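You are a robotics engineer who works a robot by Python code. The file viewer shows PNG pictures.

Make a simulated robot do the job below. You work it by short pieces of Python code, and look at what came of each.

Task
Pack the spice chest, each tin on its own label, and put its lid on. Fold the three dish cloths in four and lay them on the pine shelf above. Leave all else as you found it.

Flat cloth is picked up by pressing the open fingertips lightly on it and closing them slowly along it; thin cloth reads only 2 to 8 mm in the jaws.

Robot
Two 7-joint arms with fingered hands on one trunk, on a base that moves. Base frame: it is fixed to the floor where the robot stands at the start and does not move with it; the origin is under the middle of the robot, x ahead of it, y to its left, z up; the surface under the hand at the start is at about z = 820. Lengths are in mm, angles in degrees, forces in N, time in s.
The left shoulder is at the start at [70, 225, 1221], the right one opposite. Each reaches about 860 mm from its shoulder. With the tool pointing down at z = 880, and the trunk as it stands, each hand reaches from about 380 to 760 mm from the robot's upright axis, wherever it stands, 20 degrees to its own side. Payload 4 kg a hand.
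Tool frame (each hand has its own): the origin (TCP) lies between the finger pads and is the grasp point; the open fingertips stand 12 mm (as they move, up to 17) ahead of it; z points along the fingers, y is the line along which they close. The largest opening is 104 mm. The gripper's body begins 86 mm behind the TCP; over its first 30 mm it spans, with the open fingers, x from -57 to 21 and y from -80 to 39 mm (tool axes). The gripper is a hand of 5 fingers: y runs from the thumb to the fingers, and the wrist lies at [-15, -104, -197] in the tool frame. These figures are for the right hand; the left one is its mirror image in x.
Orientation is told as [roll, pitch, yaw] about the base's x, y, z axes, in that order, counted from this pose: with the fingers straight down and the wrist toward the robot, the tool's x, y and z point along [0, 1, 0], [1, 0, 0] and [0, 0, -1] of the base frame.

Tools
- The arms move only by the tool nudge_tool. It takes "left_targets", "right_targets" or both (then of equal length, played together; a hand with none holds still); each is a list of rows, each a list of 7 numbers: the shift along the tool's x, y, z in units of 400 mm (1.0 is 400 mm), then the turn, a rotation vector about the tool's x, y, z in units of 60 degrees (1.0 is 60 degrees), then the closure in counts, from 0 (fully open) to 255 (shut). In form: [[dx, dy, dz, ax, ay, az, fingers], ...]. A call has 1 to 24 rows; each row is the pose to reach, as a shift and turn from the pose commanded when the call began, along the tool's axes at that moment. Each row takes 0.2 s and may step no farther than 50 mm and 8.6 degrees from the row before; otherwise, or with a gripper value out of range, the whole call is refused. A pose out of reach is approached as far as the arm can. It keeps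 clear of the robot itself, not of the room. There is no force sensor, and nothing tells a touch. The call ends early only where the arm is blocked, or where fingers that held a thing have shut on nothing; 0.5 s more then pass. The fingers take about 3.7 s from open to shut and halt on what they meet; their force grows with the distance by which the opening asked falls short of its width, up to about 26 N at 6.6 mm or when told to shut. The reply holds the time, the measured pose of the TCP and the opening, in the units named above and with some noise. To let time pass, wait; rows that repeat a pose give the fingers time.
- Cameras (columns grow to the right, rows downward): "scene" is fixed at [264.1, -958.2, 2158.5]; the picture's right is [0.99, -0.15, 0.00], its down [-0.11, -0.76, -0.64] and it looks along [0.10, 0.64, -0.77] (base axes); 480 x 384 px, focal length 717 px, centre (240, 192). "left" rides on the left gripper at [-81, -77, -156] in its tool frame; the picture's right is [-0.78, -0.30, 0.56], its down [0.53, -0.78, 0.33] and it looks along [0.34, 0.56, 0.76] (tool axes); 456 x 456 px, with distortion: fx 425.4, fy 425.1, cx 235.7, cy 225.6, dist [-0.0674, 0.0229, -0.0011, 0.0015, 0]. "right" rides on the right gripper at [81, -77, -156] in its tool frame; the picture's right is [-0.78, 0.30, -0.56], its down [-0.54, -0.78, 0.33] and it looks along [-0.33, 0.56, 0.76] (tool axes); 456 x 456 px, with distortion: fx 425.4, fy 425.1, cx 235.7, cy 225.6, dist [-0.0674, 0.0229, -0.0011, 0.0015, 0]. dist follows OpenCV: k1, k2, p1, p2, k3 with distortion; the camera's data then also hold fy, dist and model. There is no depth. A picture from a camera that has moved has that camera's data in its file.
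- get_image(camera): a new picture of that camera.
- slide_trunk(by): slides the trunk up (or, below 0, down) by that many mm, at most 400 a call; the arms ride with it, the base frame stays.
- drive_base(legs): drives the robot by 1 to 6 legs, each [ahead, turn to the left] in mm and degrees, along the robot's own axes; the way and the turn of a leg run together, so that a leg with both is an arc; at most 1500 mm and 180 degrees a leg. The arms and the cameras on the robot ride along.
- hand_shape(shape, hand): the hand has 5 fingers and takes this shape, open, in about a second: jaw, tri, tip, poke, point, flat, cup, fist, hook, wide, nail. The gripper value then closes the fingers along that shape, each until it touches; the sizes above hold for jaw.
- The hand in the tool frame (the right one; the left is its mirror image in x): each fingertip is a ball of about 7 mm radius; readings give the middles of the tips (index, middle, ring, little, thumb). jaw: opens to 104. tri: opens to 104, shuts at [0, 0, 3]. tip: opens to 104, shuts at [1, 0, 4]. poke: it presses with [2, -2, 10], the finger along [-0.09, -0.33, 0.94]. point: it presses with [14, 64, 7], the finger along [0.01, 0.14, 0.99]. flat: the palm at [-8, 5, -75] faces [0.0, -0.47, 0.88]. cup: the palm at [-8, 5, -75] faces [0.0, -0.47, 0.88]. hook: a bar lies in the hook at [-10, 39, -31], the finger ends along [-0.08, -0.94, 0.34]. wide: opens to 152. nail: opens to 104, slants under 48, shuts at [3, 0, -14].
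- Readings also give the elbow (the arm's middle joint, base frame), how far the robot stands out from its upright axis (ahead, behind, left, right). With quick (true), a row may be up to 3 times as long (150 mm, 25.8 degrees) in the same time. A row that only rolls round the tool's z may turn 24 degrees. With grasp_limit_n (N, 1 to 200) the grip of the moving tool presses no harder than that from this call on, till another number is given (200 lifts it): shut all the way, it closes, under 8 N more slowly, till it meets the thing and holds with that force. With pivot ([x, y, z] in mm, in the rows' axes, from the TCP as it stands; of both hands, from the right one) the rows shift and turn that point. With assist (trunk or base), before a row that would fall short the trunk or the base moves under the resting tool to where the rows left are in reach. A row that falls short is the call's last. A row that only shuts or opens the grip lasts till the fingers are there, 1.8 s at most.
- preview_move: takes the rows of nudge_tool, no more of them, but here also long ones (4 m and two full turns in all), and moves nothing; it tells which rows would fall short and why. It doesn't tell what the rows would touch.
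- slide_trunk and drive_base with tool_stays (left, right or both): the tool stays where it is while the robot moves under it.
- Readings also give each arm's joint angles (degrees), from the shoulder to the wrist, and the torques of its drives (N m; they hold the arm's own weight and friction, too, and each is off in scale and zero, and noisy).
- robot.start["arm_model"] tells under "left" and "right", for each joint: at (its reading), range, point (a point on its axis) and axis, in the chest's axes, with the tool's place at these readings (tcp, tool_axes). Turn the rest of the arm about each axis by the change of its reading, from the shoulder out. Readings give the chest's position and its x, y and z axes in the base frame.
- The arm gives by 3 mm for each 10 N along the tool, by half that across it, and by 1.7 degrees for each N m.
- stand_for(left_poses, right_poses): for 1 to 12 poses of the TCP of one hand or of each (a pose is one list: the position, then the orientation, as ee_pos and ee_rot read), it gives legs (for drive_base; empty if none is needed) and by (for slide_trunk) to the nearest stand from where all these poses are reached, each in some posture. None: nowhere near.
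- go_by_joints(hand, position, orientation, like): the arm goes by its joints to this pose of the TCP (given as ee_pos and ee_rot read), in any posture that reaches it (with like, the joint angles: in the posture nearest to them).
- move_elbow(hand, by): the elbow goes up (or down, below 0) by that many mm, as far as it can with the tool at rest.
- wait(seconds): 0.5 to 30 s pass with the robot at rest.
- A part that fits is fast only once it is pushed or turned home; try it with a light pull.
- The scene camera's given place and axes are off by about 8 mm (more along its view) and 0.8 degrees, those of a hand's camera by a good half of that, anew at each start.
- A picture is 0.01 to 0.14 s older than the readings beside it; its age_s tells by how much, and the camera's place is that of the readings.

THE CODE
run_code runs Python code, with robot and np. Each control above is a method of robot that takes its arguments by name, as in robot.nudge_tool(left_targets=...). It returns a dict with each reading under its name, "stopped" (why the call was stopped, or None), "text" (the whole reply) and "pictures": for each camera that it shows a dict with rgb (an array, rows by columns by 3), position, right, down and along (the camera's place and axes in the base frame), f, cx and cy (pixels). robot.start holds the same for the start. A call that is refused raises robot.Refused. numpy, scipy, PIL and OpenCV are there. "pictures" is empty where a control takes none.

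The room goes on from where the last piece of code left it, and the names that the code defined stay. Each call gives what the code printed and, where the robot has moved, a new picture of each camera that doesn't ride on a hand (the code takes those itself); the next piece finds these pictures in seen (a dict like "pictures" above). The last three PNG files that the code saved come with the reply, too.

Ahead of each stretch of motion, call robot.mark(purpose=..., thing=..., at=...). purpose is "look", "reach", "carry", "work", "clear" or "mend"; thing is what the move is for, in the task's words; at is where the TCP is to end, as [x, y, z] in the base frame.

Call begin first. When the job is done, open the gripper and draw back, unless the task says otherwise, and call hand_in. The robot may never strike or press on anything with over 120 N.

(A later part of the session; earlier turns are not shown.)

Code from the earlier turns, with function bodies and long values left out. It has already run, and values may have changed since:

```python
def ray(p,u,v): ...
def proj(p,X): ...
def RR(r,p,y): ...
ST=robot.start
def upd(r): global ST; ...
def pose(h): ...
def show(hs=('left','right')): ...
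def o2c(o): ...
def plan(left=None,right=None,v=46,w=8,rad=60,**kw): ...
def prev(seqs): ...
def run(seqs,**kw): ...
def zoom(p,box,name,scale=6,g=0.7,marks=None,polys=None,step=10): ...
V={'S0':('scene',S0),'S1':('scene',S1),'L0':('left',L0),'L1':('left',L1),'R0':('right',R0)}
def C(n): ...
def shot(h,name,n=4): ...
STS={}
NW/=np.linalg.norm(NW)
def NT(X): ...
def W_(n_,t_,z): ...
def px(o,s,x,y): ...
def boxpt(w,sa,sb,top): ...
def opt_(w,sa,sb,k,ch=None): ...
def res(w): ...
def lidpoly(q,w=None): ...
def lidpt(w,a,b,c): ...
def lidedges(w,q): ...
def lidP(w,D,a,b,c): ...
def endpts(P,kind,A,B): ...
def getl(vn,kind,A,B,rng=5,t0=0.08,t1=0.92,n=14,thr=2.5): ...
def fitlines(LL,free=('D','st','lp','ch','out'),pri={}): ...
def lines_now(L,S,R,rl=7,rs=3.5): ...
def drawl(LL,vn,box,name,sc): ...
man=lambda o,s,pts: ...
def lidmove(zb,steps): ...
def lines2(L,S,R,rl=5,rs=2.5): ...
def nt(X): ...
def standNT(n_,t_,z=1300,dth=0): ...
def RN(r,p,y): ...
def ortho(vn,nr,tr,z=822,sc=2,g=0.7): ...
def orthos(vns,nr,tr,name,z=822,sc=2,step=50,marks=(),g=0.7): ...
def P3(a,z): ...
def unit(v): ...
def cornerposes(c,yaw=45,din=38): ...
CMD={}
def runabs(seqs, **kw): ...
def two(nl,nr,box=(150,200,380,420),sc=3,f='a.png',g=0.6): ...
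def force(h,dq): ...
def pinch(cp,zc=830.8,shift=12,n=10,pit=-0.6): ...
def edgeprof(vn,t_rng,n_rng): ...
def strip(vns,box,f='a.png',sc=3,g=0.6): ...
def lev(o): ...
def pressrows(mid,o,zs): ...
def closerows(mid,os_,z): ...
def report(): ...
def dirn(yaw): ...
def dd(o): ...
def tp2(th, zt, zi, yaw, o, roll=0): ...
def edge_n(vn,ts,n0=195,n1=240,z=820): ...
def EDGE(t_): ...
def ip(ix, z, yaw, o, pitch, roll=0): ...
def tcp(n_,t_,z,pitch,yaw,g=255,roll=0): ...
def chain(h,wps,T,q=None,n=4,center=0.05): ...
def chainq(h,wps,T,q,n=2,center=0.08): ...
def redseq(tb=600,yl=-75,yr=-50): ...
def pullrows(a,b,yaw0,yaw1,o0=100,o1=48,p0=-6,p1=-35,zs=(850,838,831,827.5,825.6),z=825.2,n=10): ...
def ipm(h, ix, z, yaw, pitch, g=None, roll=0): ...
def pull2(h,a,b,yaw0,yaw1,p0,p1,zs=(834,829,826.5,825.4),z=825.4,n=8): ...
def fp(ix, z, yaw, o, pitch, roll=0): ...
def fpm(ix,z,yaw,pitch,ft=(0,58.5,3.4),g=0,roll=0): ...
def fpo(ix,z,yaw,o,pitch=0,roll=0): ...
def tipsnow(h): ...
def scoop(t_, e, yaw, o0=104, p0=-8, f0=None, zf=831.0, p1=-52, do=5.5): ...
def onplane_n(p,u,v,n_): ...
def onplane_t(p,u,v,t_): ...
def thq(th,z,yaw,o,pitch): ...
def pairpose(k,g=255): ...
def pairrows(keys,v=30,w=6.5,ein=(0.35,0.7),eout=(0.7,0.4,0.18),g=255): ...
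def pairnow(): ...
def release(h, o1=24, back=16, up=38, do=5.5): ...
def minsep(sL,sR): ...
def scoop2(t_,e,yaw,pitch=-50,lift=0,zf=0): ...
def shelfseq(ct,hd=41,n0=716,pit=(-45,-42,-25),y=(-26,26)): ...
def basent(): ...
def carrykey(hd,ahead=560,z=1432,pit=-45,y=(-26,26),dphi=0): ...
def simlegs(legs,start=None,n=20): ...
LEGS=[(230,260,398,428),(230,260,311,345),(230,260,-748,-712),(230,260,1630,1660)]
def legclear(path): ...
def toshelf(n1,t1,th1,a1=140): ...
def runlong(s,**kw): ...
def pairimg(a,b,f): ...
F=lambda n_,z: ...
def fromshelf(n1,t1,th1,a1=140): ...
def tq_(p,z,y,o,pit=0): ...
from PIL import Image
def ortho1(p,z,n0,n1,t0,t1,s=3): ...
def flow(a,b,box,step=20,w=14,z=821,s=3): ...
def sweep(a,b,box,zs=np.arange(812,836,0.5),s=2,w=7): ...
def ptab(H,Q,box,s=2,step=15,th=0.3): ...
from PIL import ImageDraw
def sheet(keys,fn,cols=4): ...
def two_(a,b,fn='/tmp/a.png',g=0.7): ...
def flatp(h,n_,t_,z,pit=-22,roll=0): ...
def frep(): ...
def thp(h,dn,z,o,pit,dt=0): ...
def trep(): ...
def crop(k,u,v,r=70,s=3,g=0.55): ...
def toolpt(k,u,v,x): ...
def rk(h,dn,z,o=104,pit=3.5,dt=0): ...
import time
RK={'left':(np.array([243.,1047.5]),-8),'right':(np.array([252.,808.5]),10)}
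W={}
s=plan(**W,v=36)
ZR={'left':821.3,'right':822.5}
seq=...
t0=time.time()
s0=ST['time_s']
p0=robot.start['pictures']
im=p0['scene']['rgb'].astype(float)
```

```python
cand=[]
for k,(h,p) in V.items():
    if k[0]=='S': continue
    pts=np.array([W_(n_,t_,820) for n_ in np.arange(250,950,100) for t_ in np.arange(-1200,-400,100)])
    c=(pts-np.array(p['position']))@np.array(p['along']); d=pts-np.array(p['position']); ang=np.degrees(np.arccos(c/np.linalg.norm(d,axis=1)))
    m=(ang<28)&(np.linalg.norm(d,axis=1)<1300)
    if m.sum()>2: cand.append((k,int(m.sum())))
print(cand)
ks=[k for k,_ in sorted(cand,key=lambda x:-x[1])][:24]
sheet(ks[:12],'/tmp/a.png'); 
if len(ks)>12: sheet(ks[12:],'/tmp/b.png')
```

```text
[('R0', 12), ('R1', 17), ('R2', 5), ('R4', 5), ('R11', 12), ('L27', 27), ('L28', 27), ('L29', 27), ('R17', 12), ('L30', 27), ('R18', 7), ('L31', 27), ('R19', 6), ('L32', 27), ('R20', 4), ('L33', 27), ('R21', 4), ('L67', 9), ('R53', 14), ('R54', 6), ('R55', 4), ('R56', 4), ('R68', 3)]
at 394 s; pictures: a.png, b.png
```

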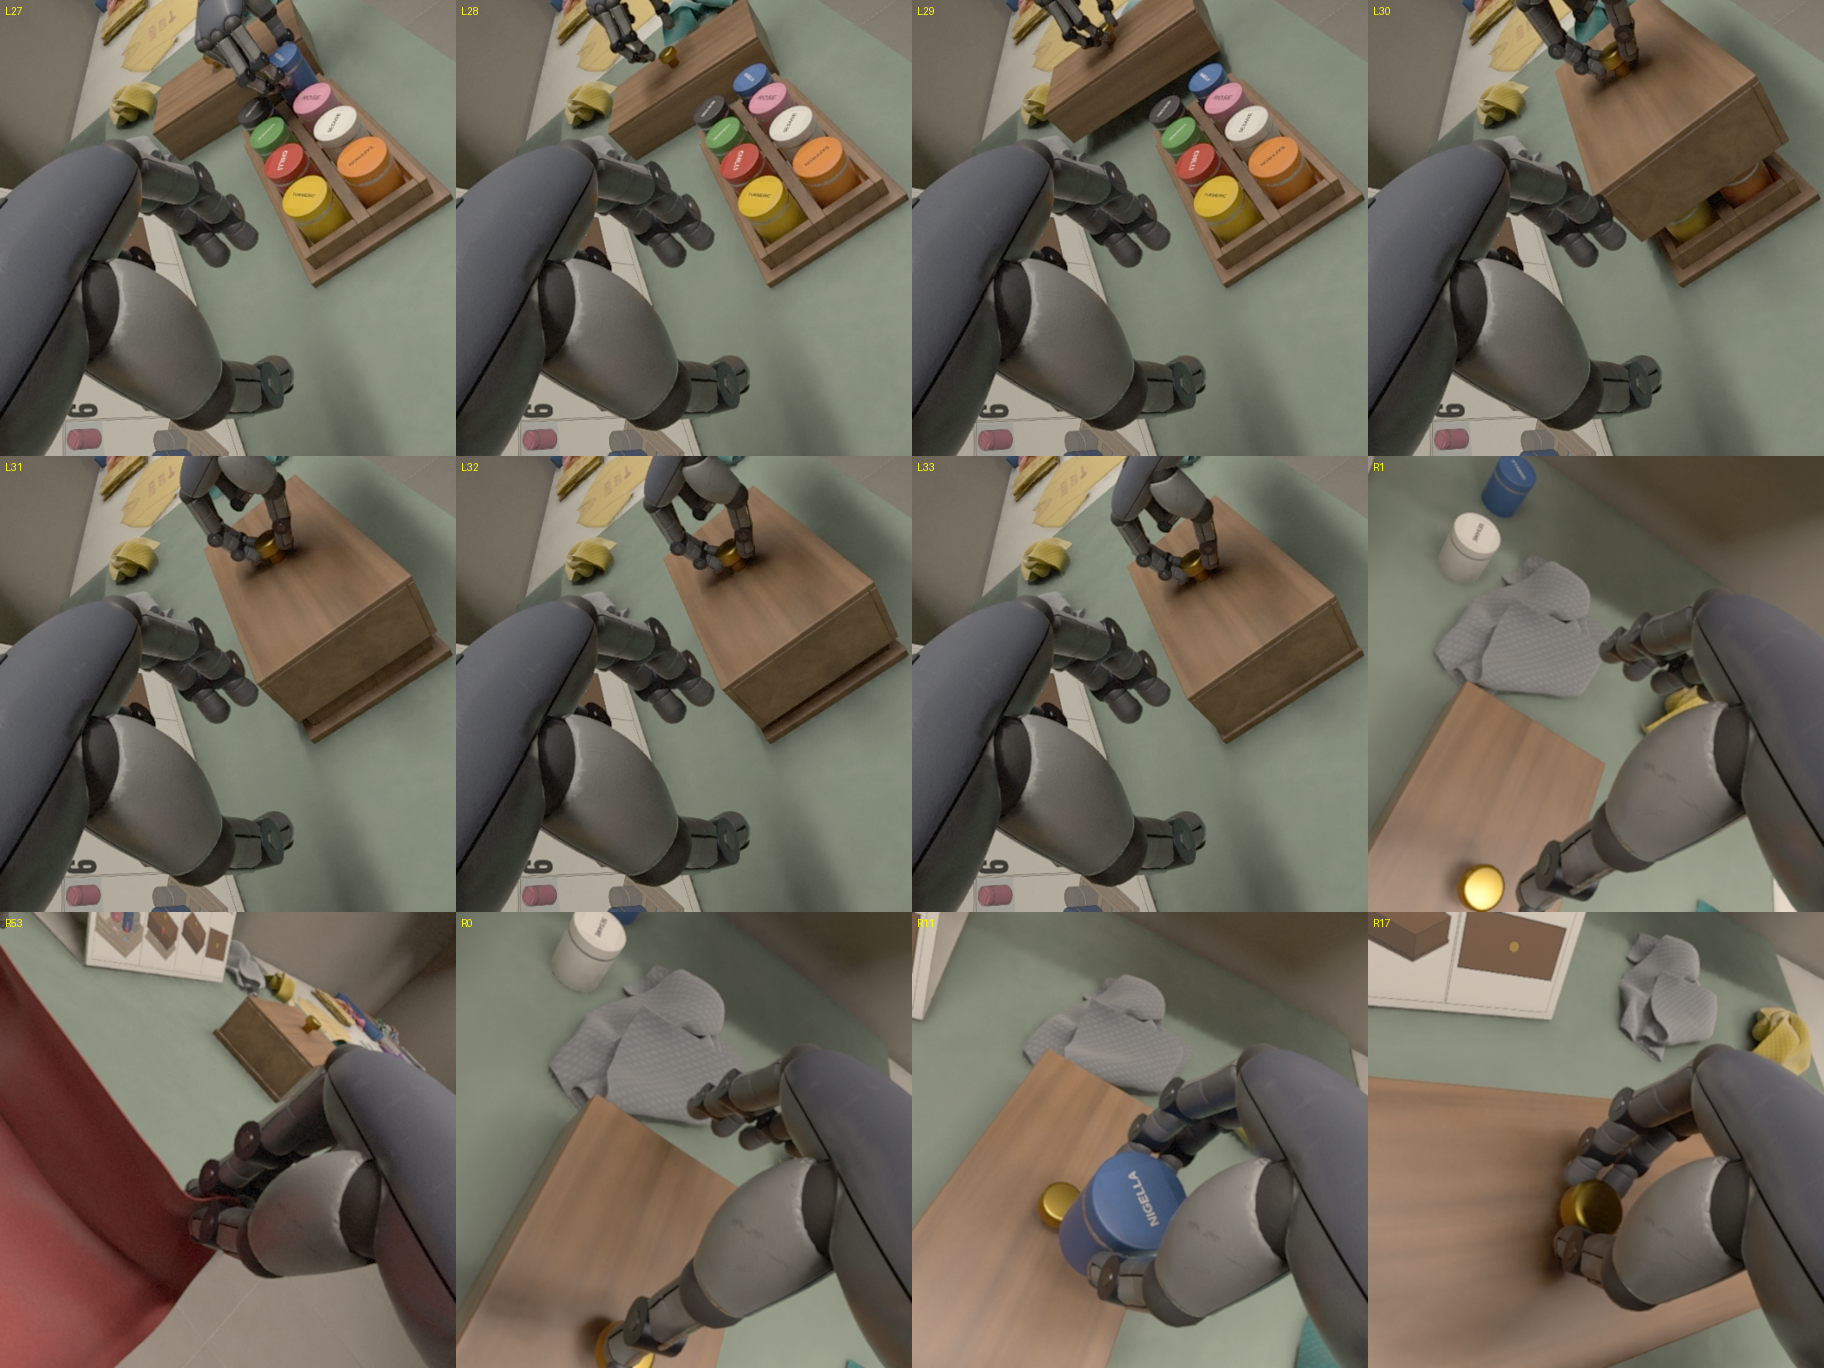

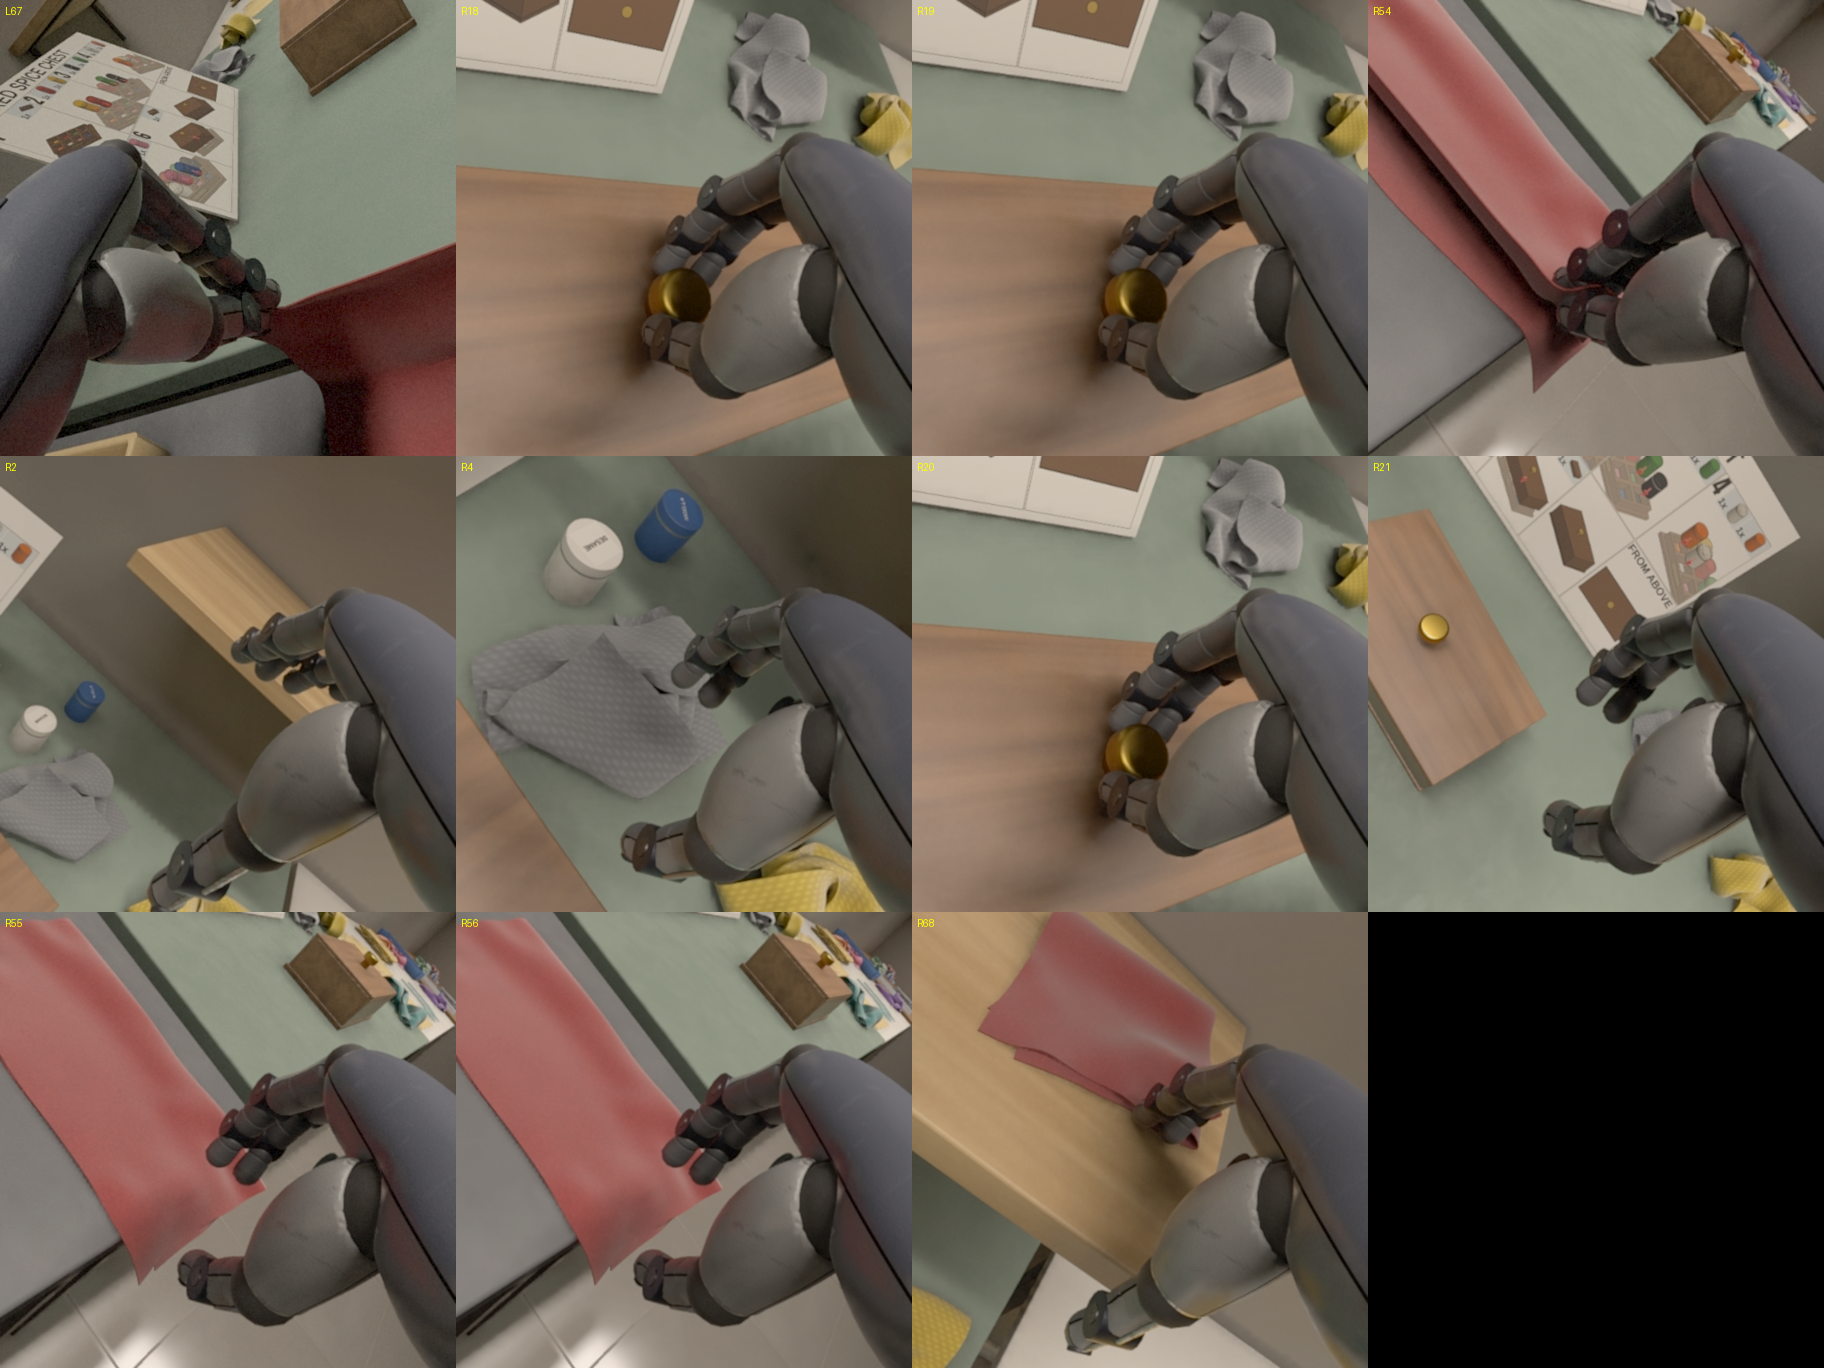

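```python
print('LEGS',LEGS)
def grid(im,box,s,step=50):
    n0,n1,t0,t1=box; im=Image.fromarray(im); d=ImageDraw.Draw(im)
    for n_ in np.arange(np.ceil(n0/step)*step,n1,step):
        for t_ in np.arange(np.ceil(t0/step)*step,t1,step):
            x,y=(t1-t_)*s,(n1-n_)*s; d.line([x-3,y,x+3,y],fill=(255,0,255)); d.line([x,y-3,x,y+3],fill=(255,0,255))
        d.text((2,(n1-n_)*s-5),f'{n_:.0f}',fill=(255,255,0))
    for t_ in np.arange(np.ceil(t0/step)*step,t1,step*(2 if s*step<40 else 1)): d.text(((t1-t_)*s-10,2),f'{t_:.0f}',fill=(255,255,0))
    return np.array(im)
gam=lambda a,g=0.65:(255*(np.asarray(a)/255.)**g).astype(np.uint8)
box=(150,1000,-900,-200)
Image.fromarray(np.vstack([np.hstack([grid(gam(ortho1(V[k][1],830,*box,0.8)),box,0.8) for k in ks]) for ks in (['R1','R17','L28'],['R55','R21','R69'])])).save('/tmp/a.png')
box=(190,580,400,800)
Image.fromarray(np.hstack([grid(gam(ortho1(C(k)[1] if isinstance(C(k),tuple) else C(k),820,*box,1.5)),box,1.5) for k in ['S0','R22','L35']])).save('/tmp/b.png')
```

```text
LEGS [(230, 260, 398, 428), (230, 260, 311, 345), (230, 260, -748, -712), (230, 260, 1630, 1660)]
at 394 s; pictures: a.png, b.png
```

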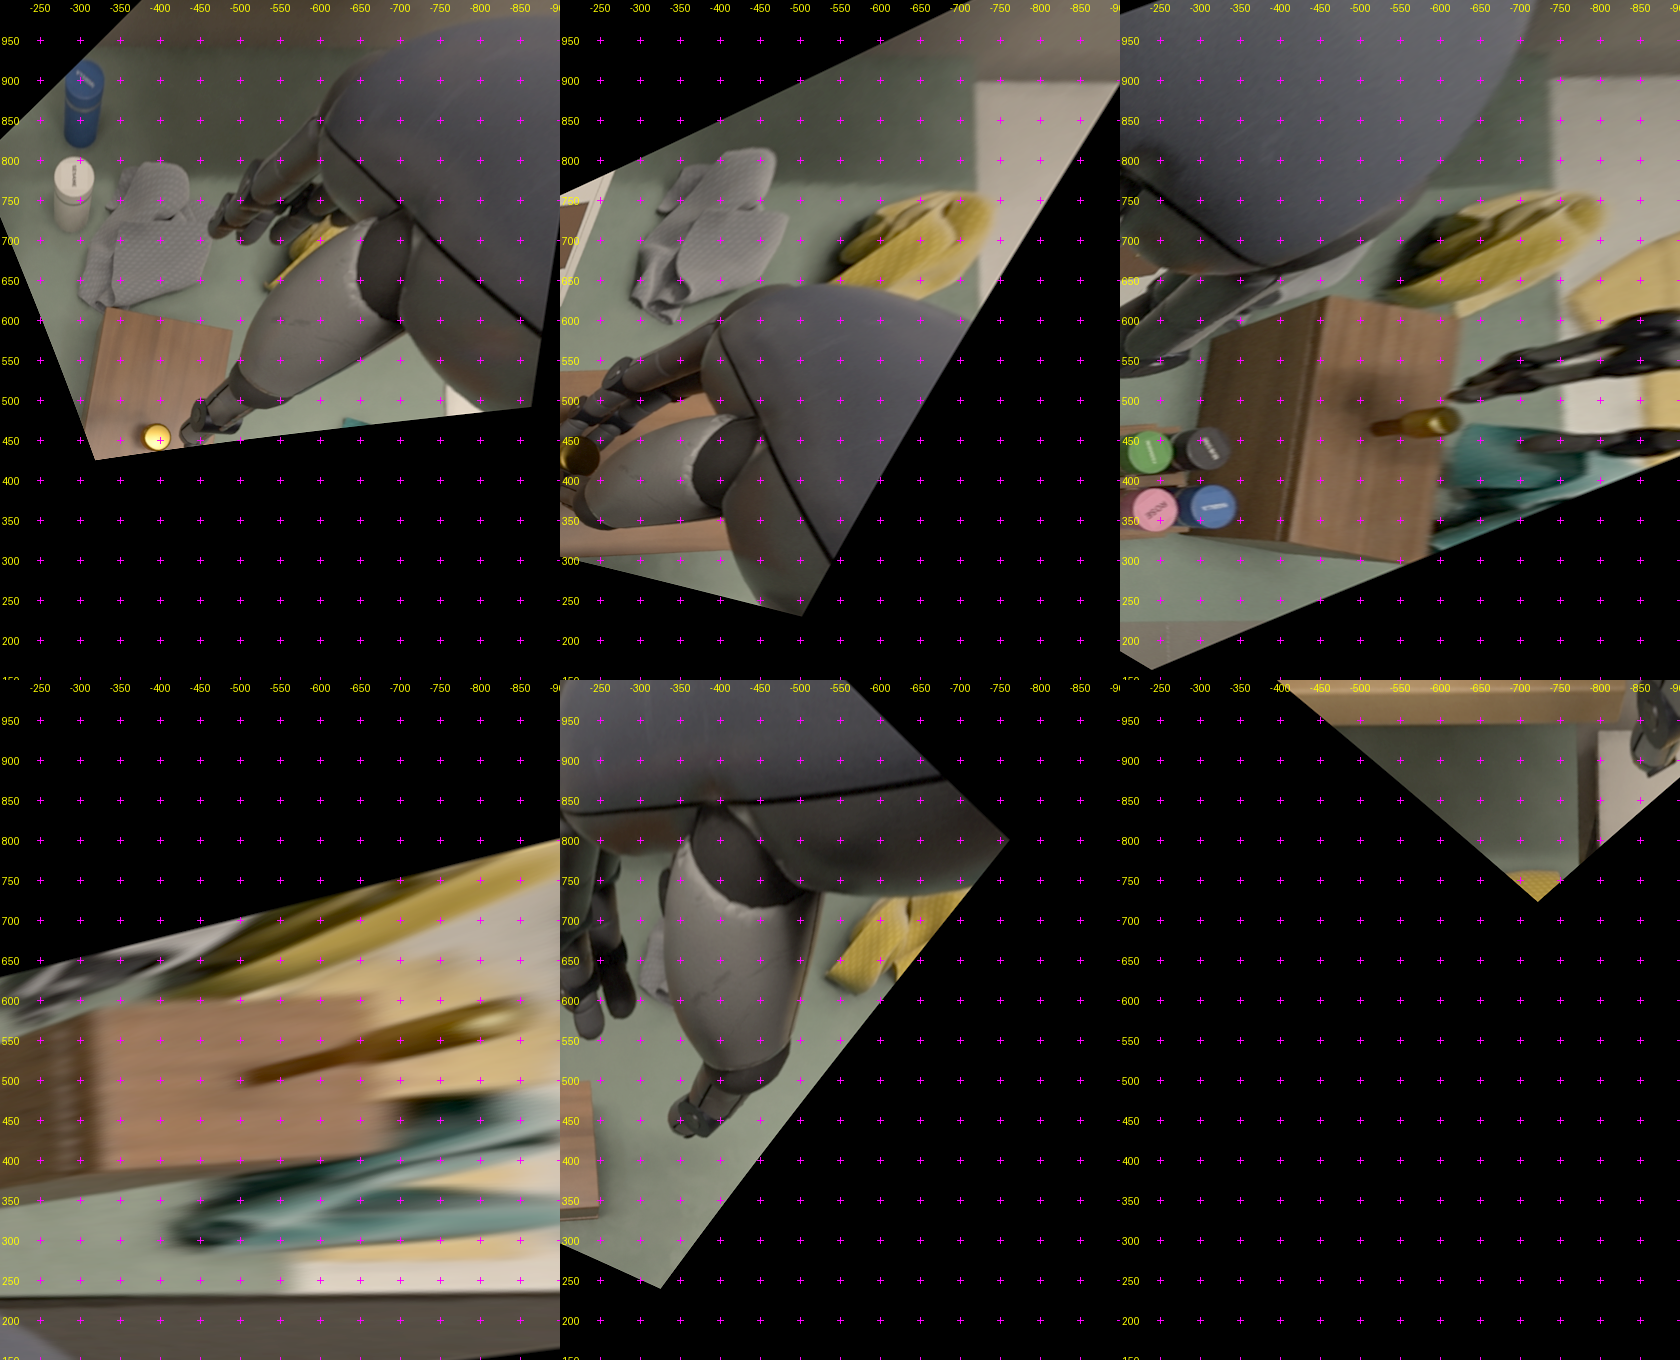

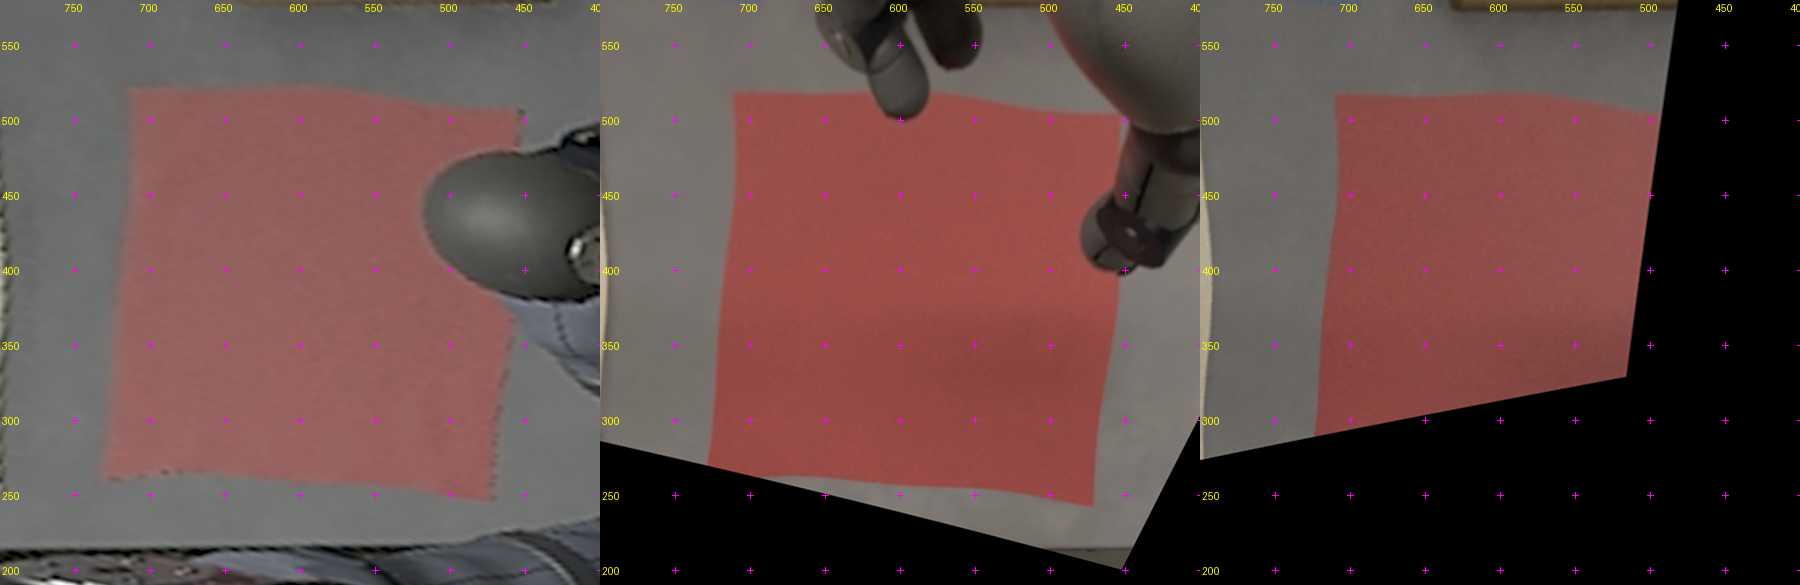

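```python
gm=lambda a,g=0.65:(255*(np.asarray(a)/255.)**g).astype(np.uint8)
def gam(p,g=0.7): q=dict(p); q['rgb']=gm(p['rgb'],g); return q
RED0={'NL':(258,730),'NR':(243,471),'FL':(518,710),'FR':(503,453)}
def cam(h,p,R):
    m=-1 if h=='left' else 1; q=dict(V['L97' if h=='left' else 'R84'][1]); S=STS['L97']; R0=RR(*S[h+'_ee_rot']); p0=np.array(S[h+'_ee_pos']); c=C('L97' if h=='left' else 'R84')
    q['position']=p+R@(R0.T@(np.array(c['position'])-p0))
    for k in ('right','down','along'): q[k]=R@(R0.T@np.array(c[k]))
    return q
def simview(h,p,R,pts,base=None):
    q=cam(h,p,R); im=Image.fromarray(gm(V[base or ('L97' if h=='left' else 'R84')][1]['rgb'])//2); d=ImageDraw.Draw(im)
    for col,P in pts:
        P=np.array(P); ok=(P-q['position'])@q['along']>20
        if ok.all(): d.line([tuple(x) for x in proj(q,P)],fill=col,width=2)
    return np.array(im)
rect=lambda n0,n1,t0,t1,z=835:[W_(a,b,z) for a,b in [(n0,t0),(n1,t0),(n1,t1),(n0,t1),(n0,t0)]]
PTS=[((200,200,200),rect(600,790,-470,-300)),((255,255,0),rect(610,760,-750,-530)),((0,200,200),rect(290,470,-700,-480)),((255,128,0),rect(697,975,-766,-292,1171))]
def relp(b,ahead,left,z,pit,yaw,g,roll=0):
    th=np.radians(b[2]); return (W_(b[0]+ahead*np.cos(th)-left*np.sin(th),b[1]+ahead*np.sin(th)+left*np.cos(th),z),RN(roll,pit,b[2]+yaw),g)
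B=(-190,-500,0); ims=[]
for L,Rr in [((440,200,1180,5,-45),(440,-230,1180,5,30)),((420,170,1150,8,-50),(400,-240,1150,8,20))]:
    ims.append(np.hstack([simview('left',*relp(B,*L,0)[:2],PTS),simview('right',*relp(B,*Rr,0)[:2],PTS)]))
Image.fromarray(np.hstack(ims)).save('/tmp/a.png')
legs=toshelf(*B); print(legs,legclear(simlegs(legs))); print(simlegs(legs)[::10].round())
```

```text
[[140.0, -66.0], [1525.7, 0.0], [-74.8, 90.0]] [103, 103, 138, 426]
[[-214. 1089.  -24.]
 [-162. 1044.  -57.]
 [-142.  978.  -90.]
 [-143.  215.  -90.]
 [-143. -548.  -90.]
 [-157. -514.  -45.]
 [-191. -500.   -0.]]
at 394 s; pictures: a.png
```

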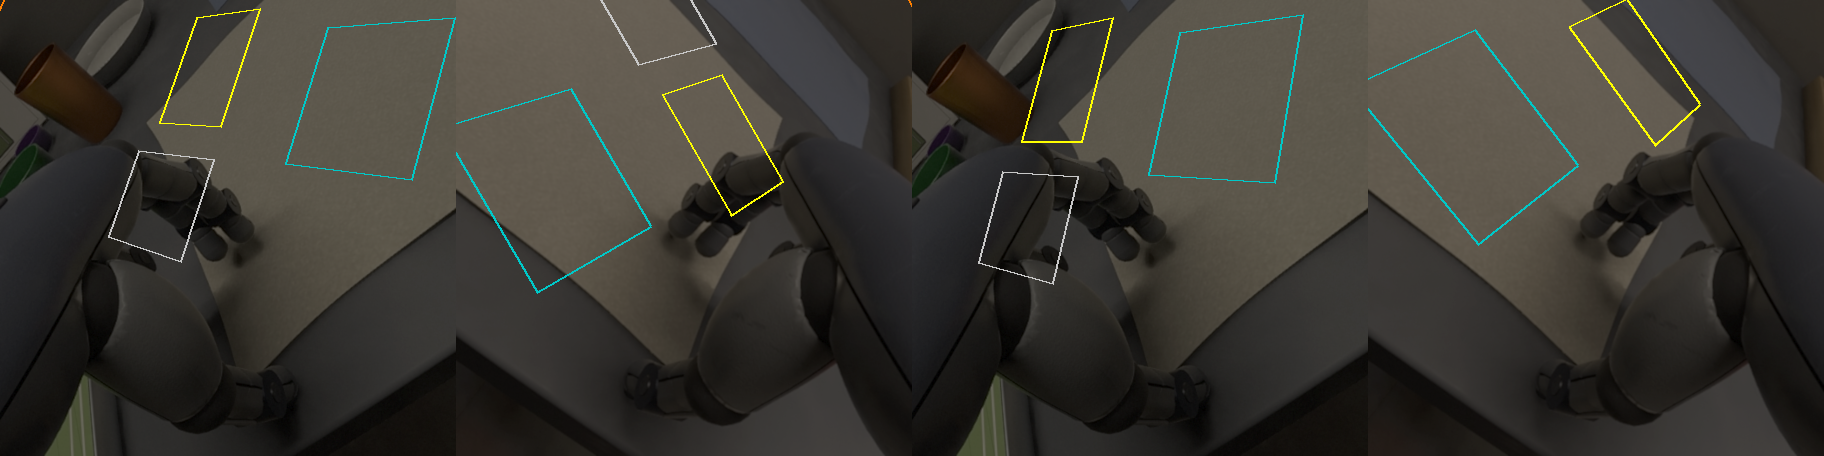

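```python
b=basent(); W={}
for h,a in (('left',(420,170,1155,8,-50)),('right',(400,-240,1155,8,24))):
    p_,R=pose(h); e=relp(b,*a,o2c(60)); W[h]=[(p_+[0,0,95]-NW*5,R,o2c(98),50),e]
s=plan(**W,v=46); print(len(s['left']),minsep(s['left'],s['right'])); print(prev(s))
robot.mark(purpose='clear',thing='cream cloth (not a dish cloth)',at=W['left'][-1][0].tolist())
run(s); show(); print(ST['stands out'])
b=basent(); th=np.radians(b[2])
for h in ('left','right'):
    e=NT(np.array(ST[h+'_elbow']))[0]; d=e[:2]-b[:2]; print(h,'elbow ahead,left,z',round(d@[np.cos(th),np.sin(th)]),round(d@[-np.sin(th),np.cos(th)]),e[2])
a=shot('left','L100'); b_=shot('right','R87'); two_('L100','R87')
```

```text
14 [82, 82, 88, 106, 126, 148, 171, 194, 217, 240, 263, 279, 288, 292]
every row is in reach
left [37.6, 1099.3, 1152.7] [-0.7, 8.3, -63.5] open 60.8 q [64, 54, -46, 126, 84, -89, 14] elb [-53.0, 1442.0, 1223.0]
right [-76.8, 705.9, 1153.9] [0.0, 8.9, 10.4] open 60.2 q [93, 75, -79, 135, 84, -77, 38] elb [-363.0, 463.0, 1311.0]
base [-415.4, 1029.4, -13.2] chest [-414.4, 1027.1, 1300.6] t 398.9
[500.0, 270.0, 560.0, 610.0]
left elbow ahead,left,z 259 484 1223.0
right elbow ahead,left,z 180 -539 1311.0
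at 399 s; pictures: scene, a.png
```

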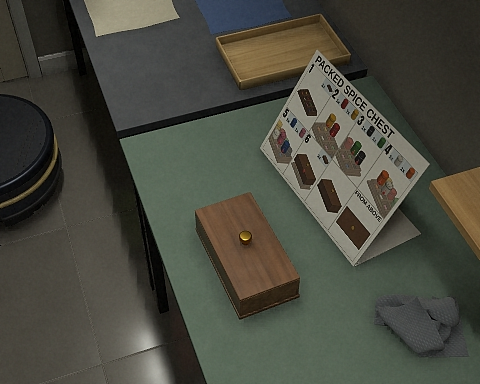

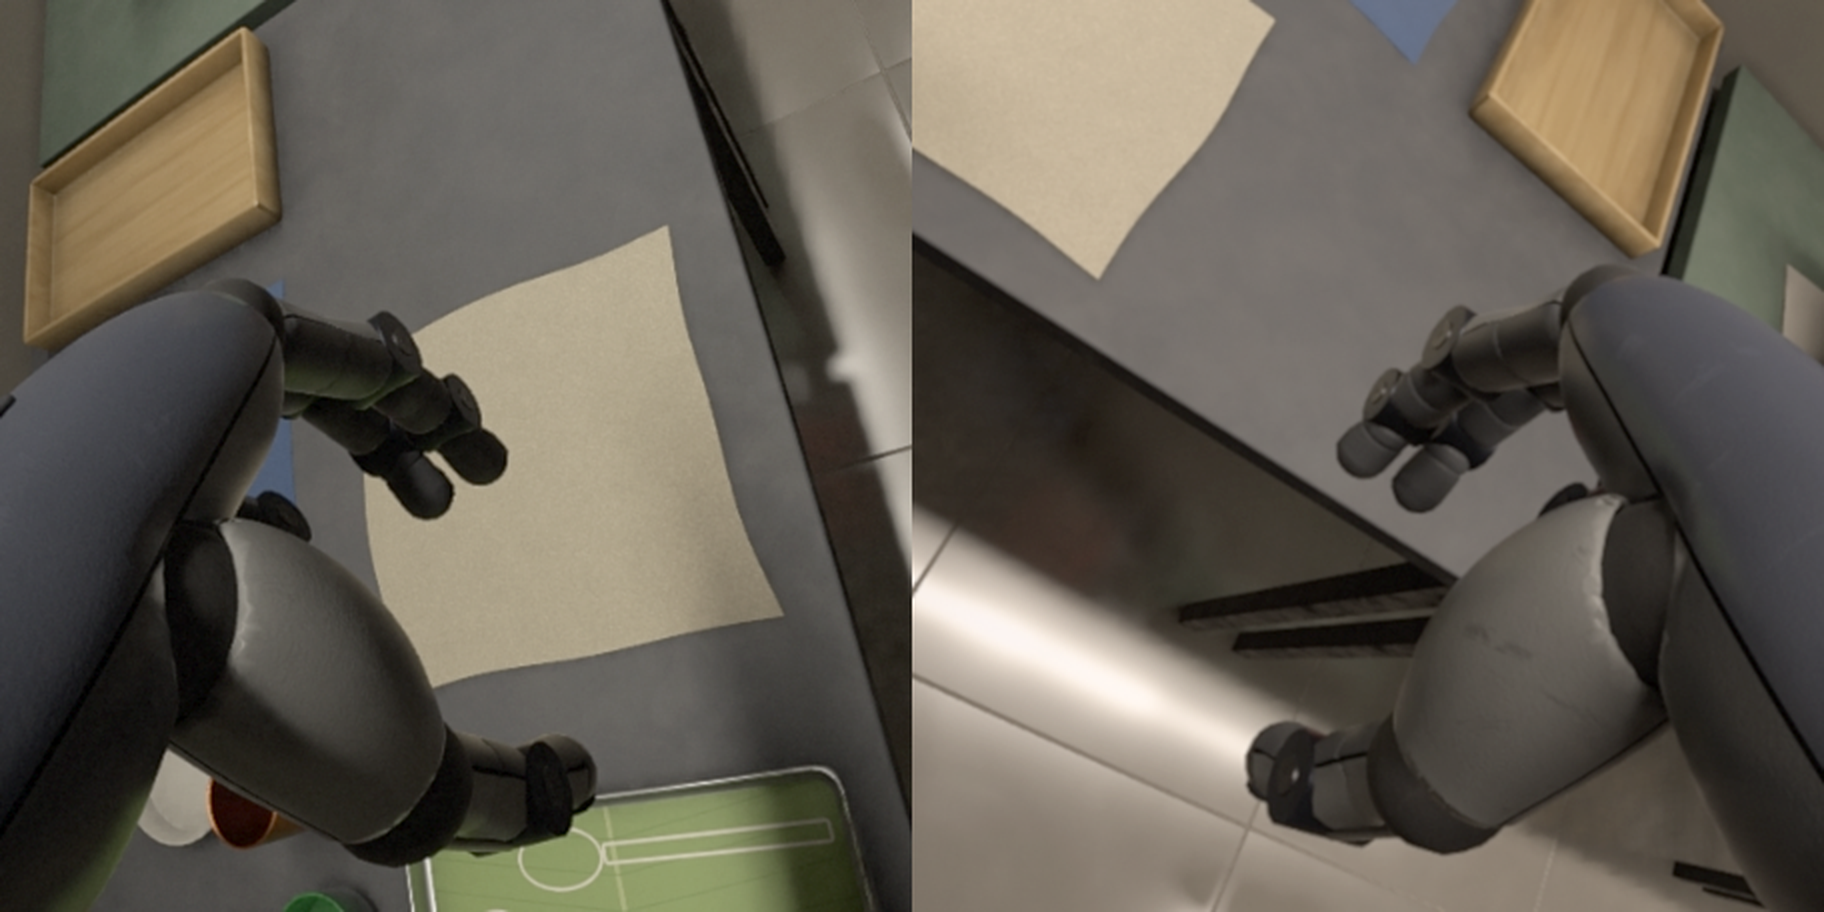

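```python
for k in ('L34','L35','L72','L73','L82','L83'): print(k,STS[k]['stands out'],STS[k]['robot x, y, heading'])
# farthest floor seen toward the back of the room
best=[]
for k,(h,p) in V.items():
    if k[0]=='S': continue
    mn=9e9
    for u,v in [(0,0),(455,0),(0,455),(455,455),(228,0),(0,228),(455,228),(228,455)]:
        o,d=ray(p,u,v)
        if d[2]<-0.05: mn=min(mn,NT(o+d*(-o[2]/d[2]))[0][0])
    best.append((round(mn),k))
print(sorted(best)[:8]); sheet([k for _,k in sorted(best)[:8]],'/tmp/a.png')
```

```text
L34 [470.0, 270.0, 600.0, 600.0] [-2.0, 1.3, 0.1]
L35 [470.0, 270.0, 600.0, 590.0] [-237.2, 707.8, 9.8]
L72 [600.0, 270.0, 360.0, 480.0] [-343.5, 714.8, -14.3]
L73 [600.0, 270.0, 360.0, 480.0] [173.1, -417.2, -5.8]
L82 [690.0, 270.0, 430.0, 530.0] [173.1, -417.2, -5.8]
L83 [690.0, 270.0, 430.0, 530.0] [-415.4, 1029.4, -13.2]
[(-1038, 'R53'), (-999, 'R55'), (-999, 'R56'), (-981, 'R54'), (-632, 'R52'), (-399, 'L27'), (-399, 'L28'), (-399, 'L29')]
at 399 s; pictures: a.png
```

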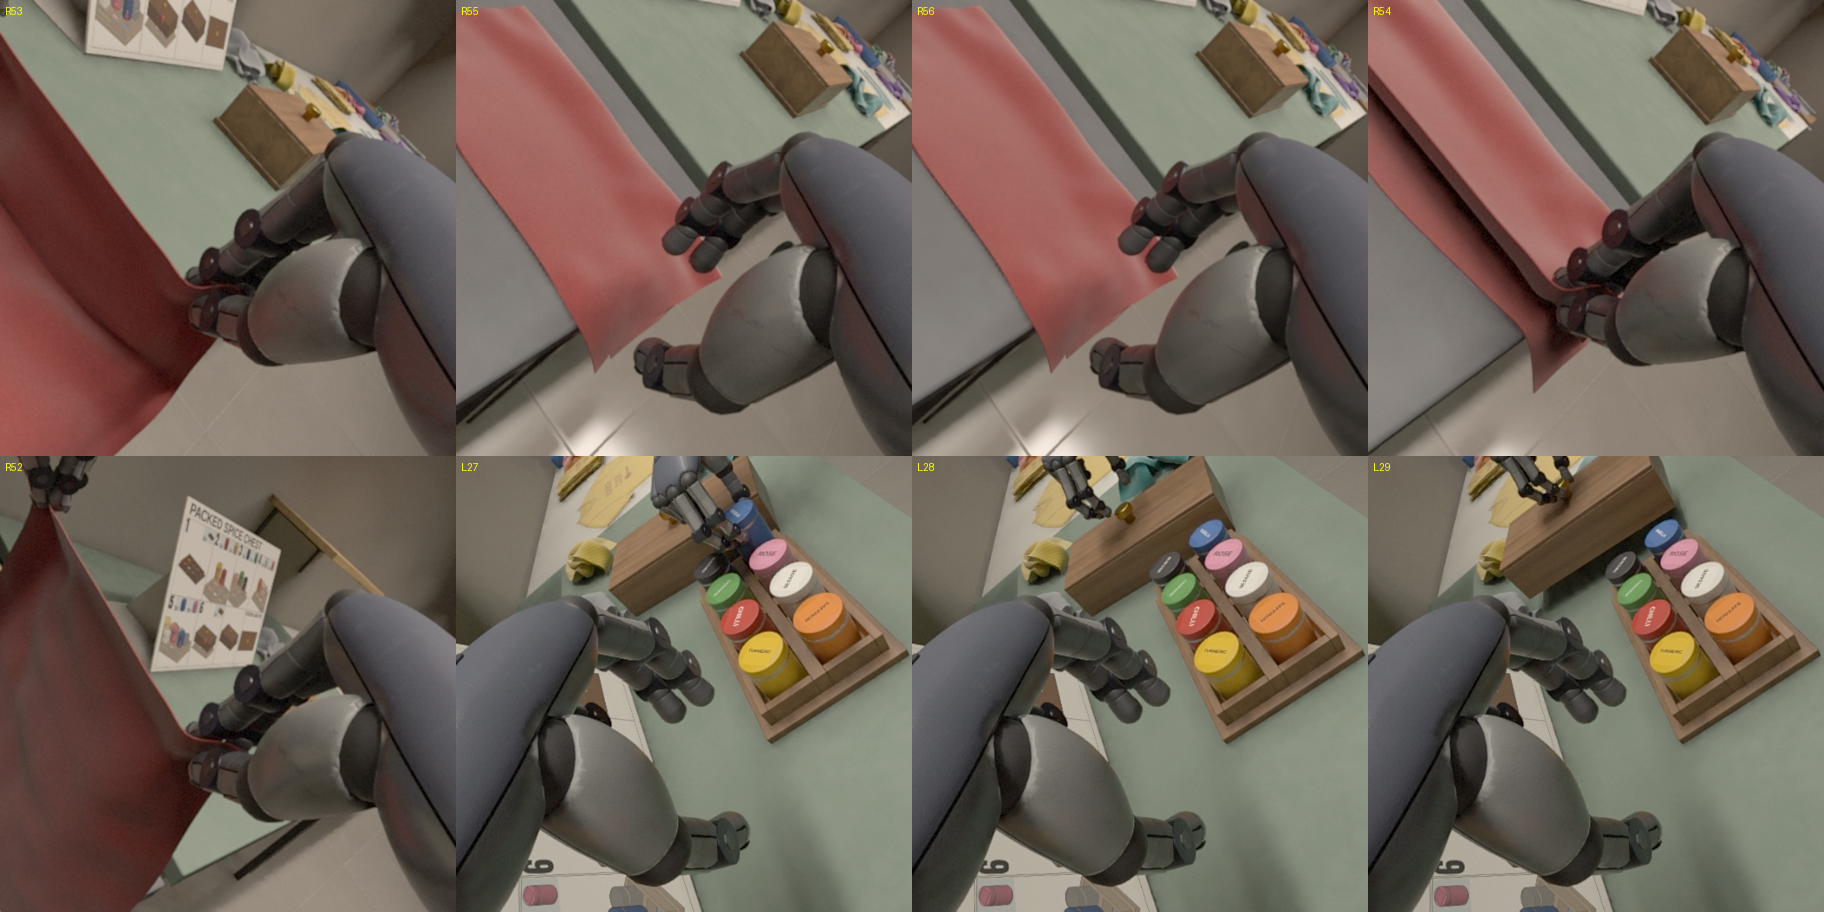

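```python
legs=toshelf(-175,-490,0,a1=170); print(legs,legclear(simlegs(legs)))
robot.mark(purpose='reach',thing='dish cloths',at=relp((-175,-490,0),420,170,1155,8,-50,0)[0].tolist())
upd(robot.drive_base(legs=legs)); print(np.round(basent(),1),ST['time_s'])
a=shot('left','L101'); b_=shot('right','R88'); c=shot('scene','S46'); two_('L101','R88')
```

```text
[[170.0, -66.0], [1492.4, 0.0], [-75.5, 90.0]] [87, 88, 128, 426]
[-1.784e+02 -4.863e+02  4.000e-01] 413.1
at 413 s; pictures: scene, a.png
```

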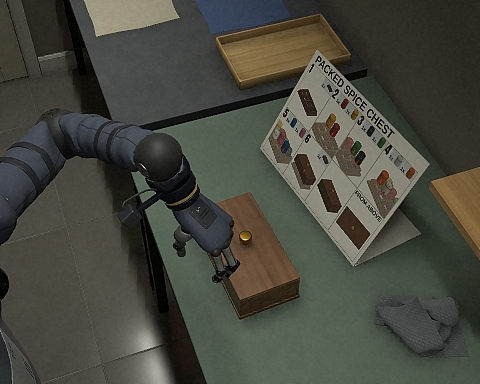

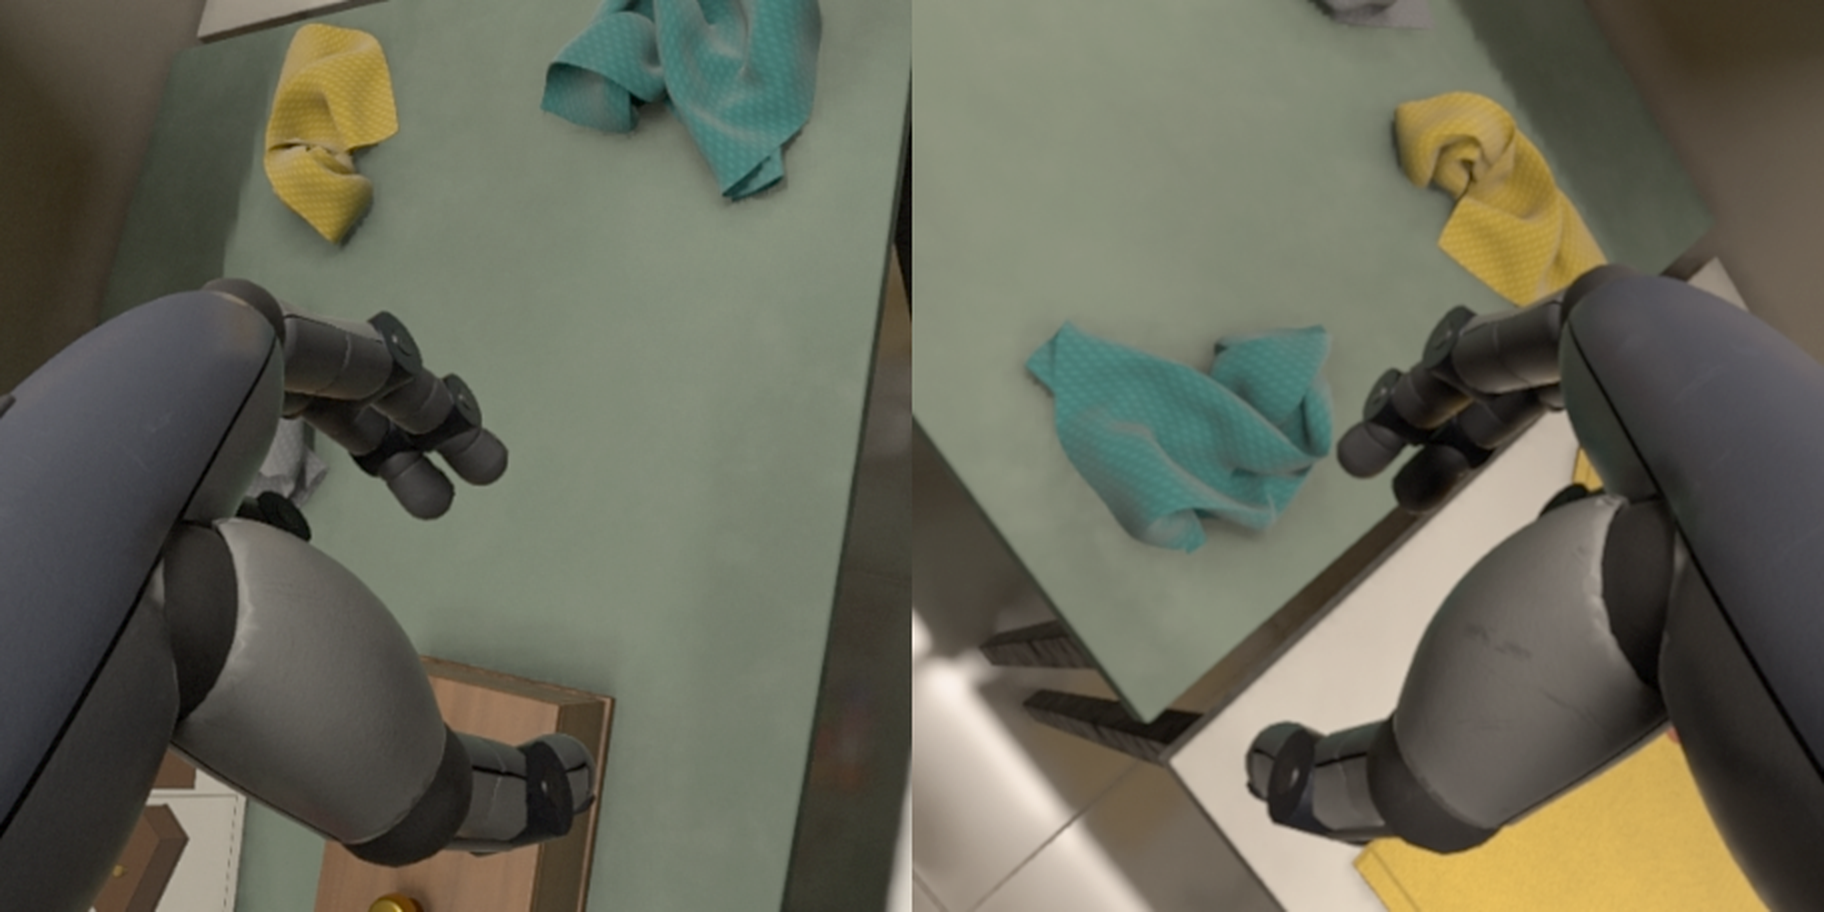

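```python
shot('left','L101',12); shot('right','R88',12); shot('scene','S46',12)
def zz(k,box,scale,g=0.7,step=20,marks=None,polys=None): return np.array(zoom(V[k][1],box,'/tmp/z.png',scale,g,marks,polys,step))
def cat(ims,fn):
    H=max(i.shape[0] for i in ims); Image.fromarray(np.hstack([np.pad(i,((0,H-i.shape[0]),(0,0),(0,0))) for i in ims])).save(fn)
box=(180,820,-830,-200)
cat([grid(gm(ortho1(C(k),820,*box,1.4)),box,1.4) for k in ('L101','R88')],'/tmp/c.png')
cat([zz('L101',(260,0,420,110),5),zz('R88',(45,150,225,290),5)],'/tmp/a.png')
cat([zz('L101',(120,0,210,130),5),zz('R88',(230,35,355,165),5),zz('S46',(365,285,480,370),6)],'/tmp/b.png')
```

```text
at 413 s; pictures: a.png, z.png, b.png
```

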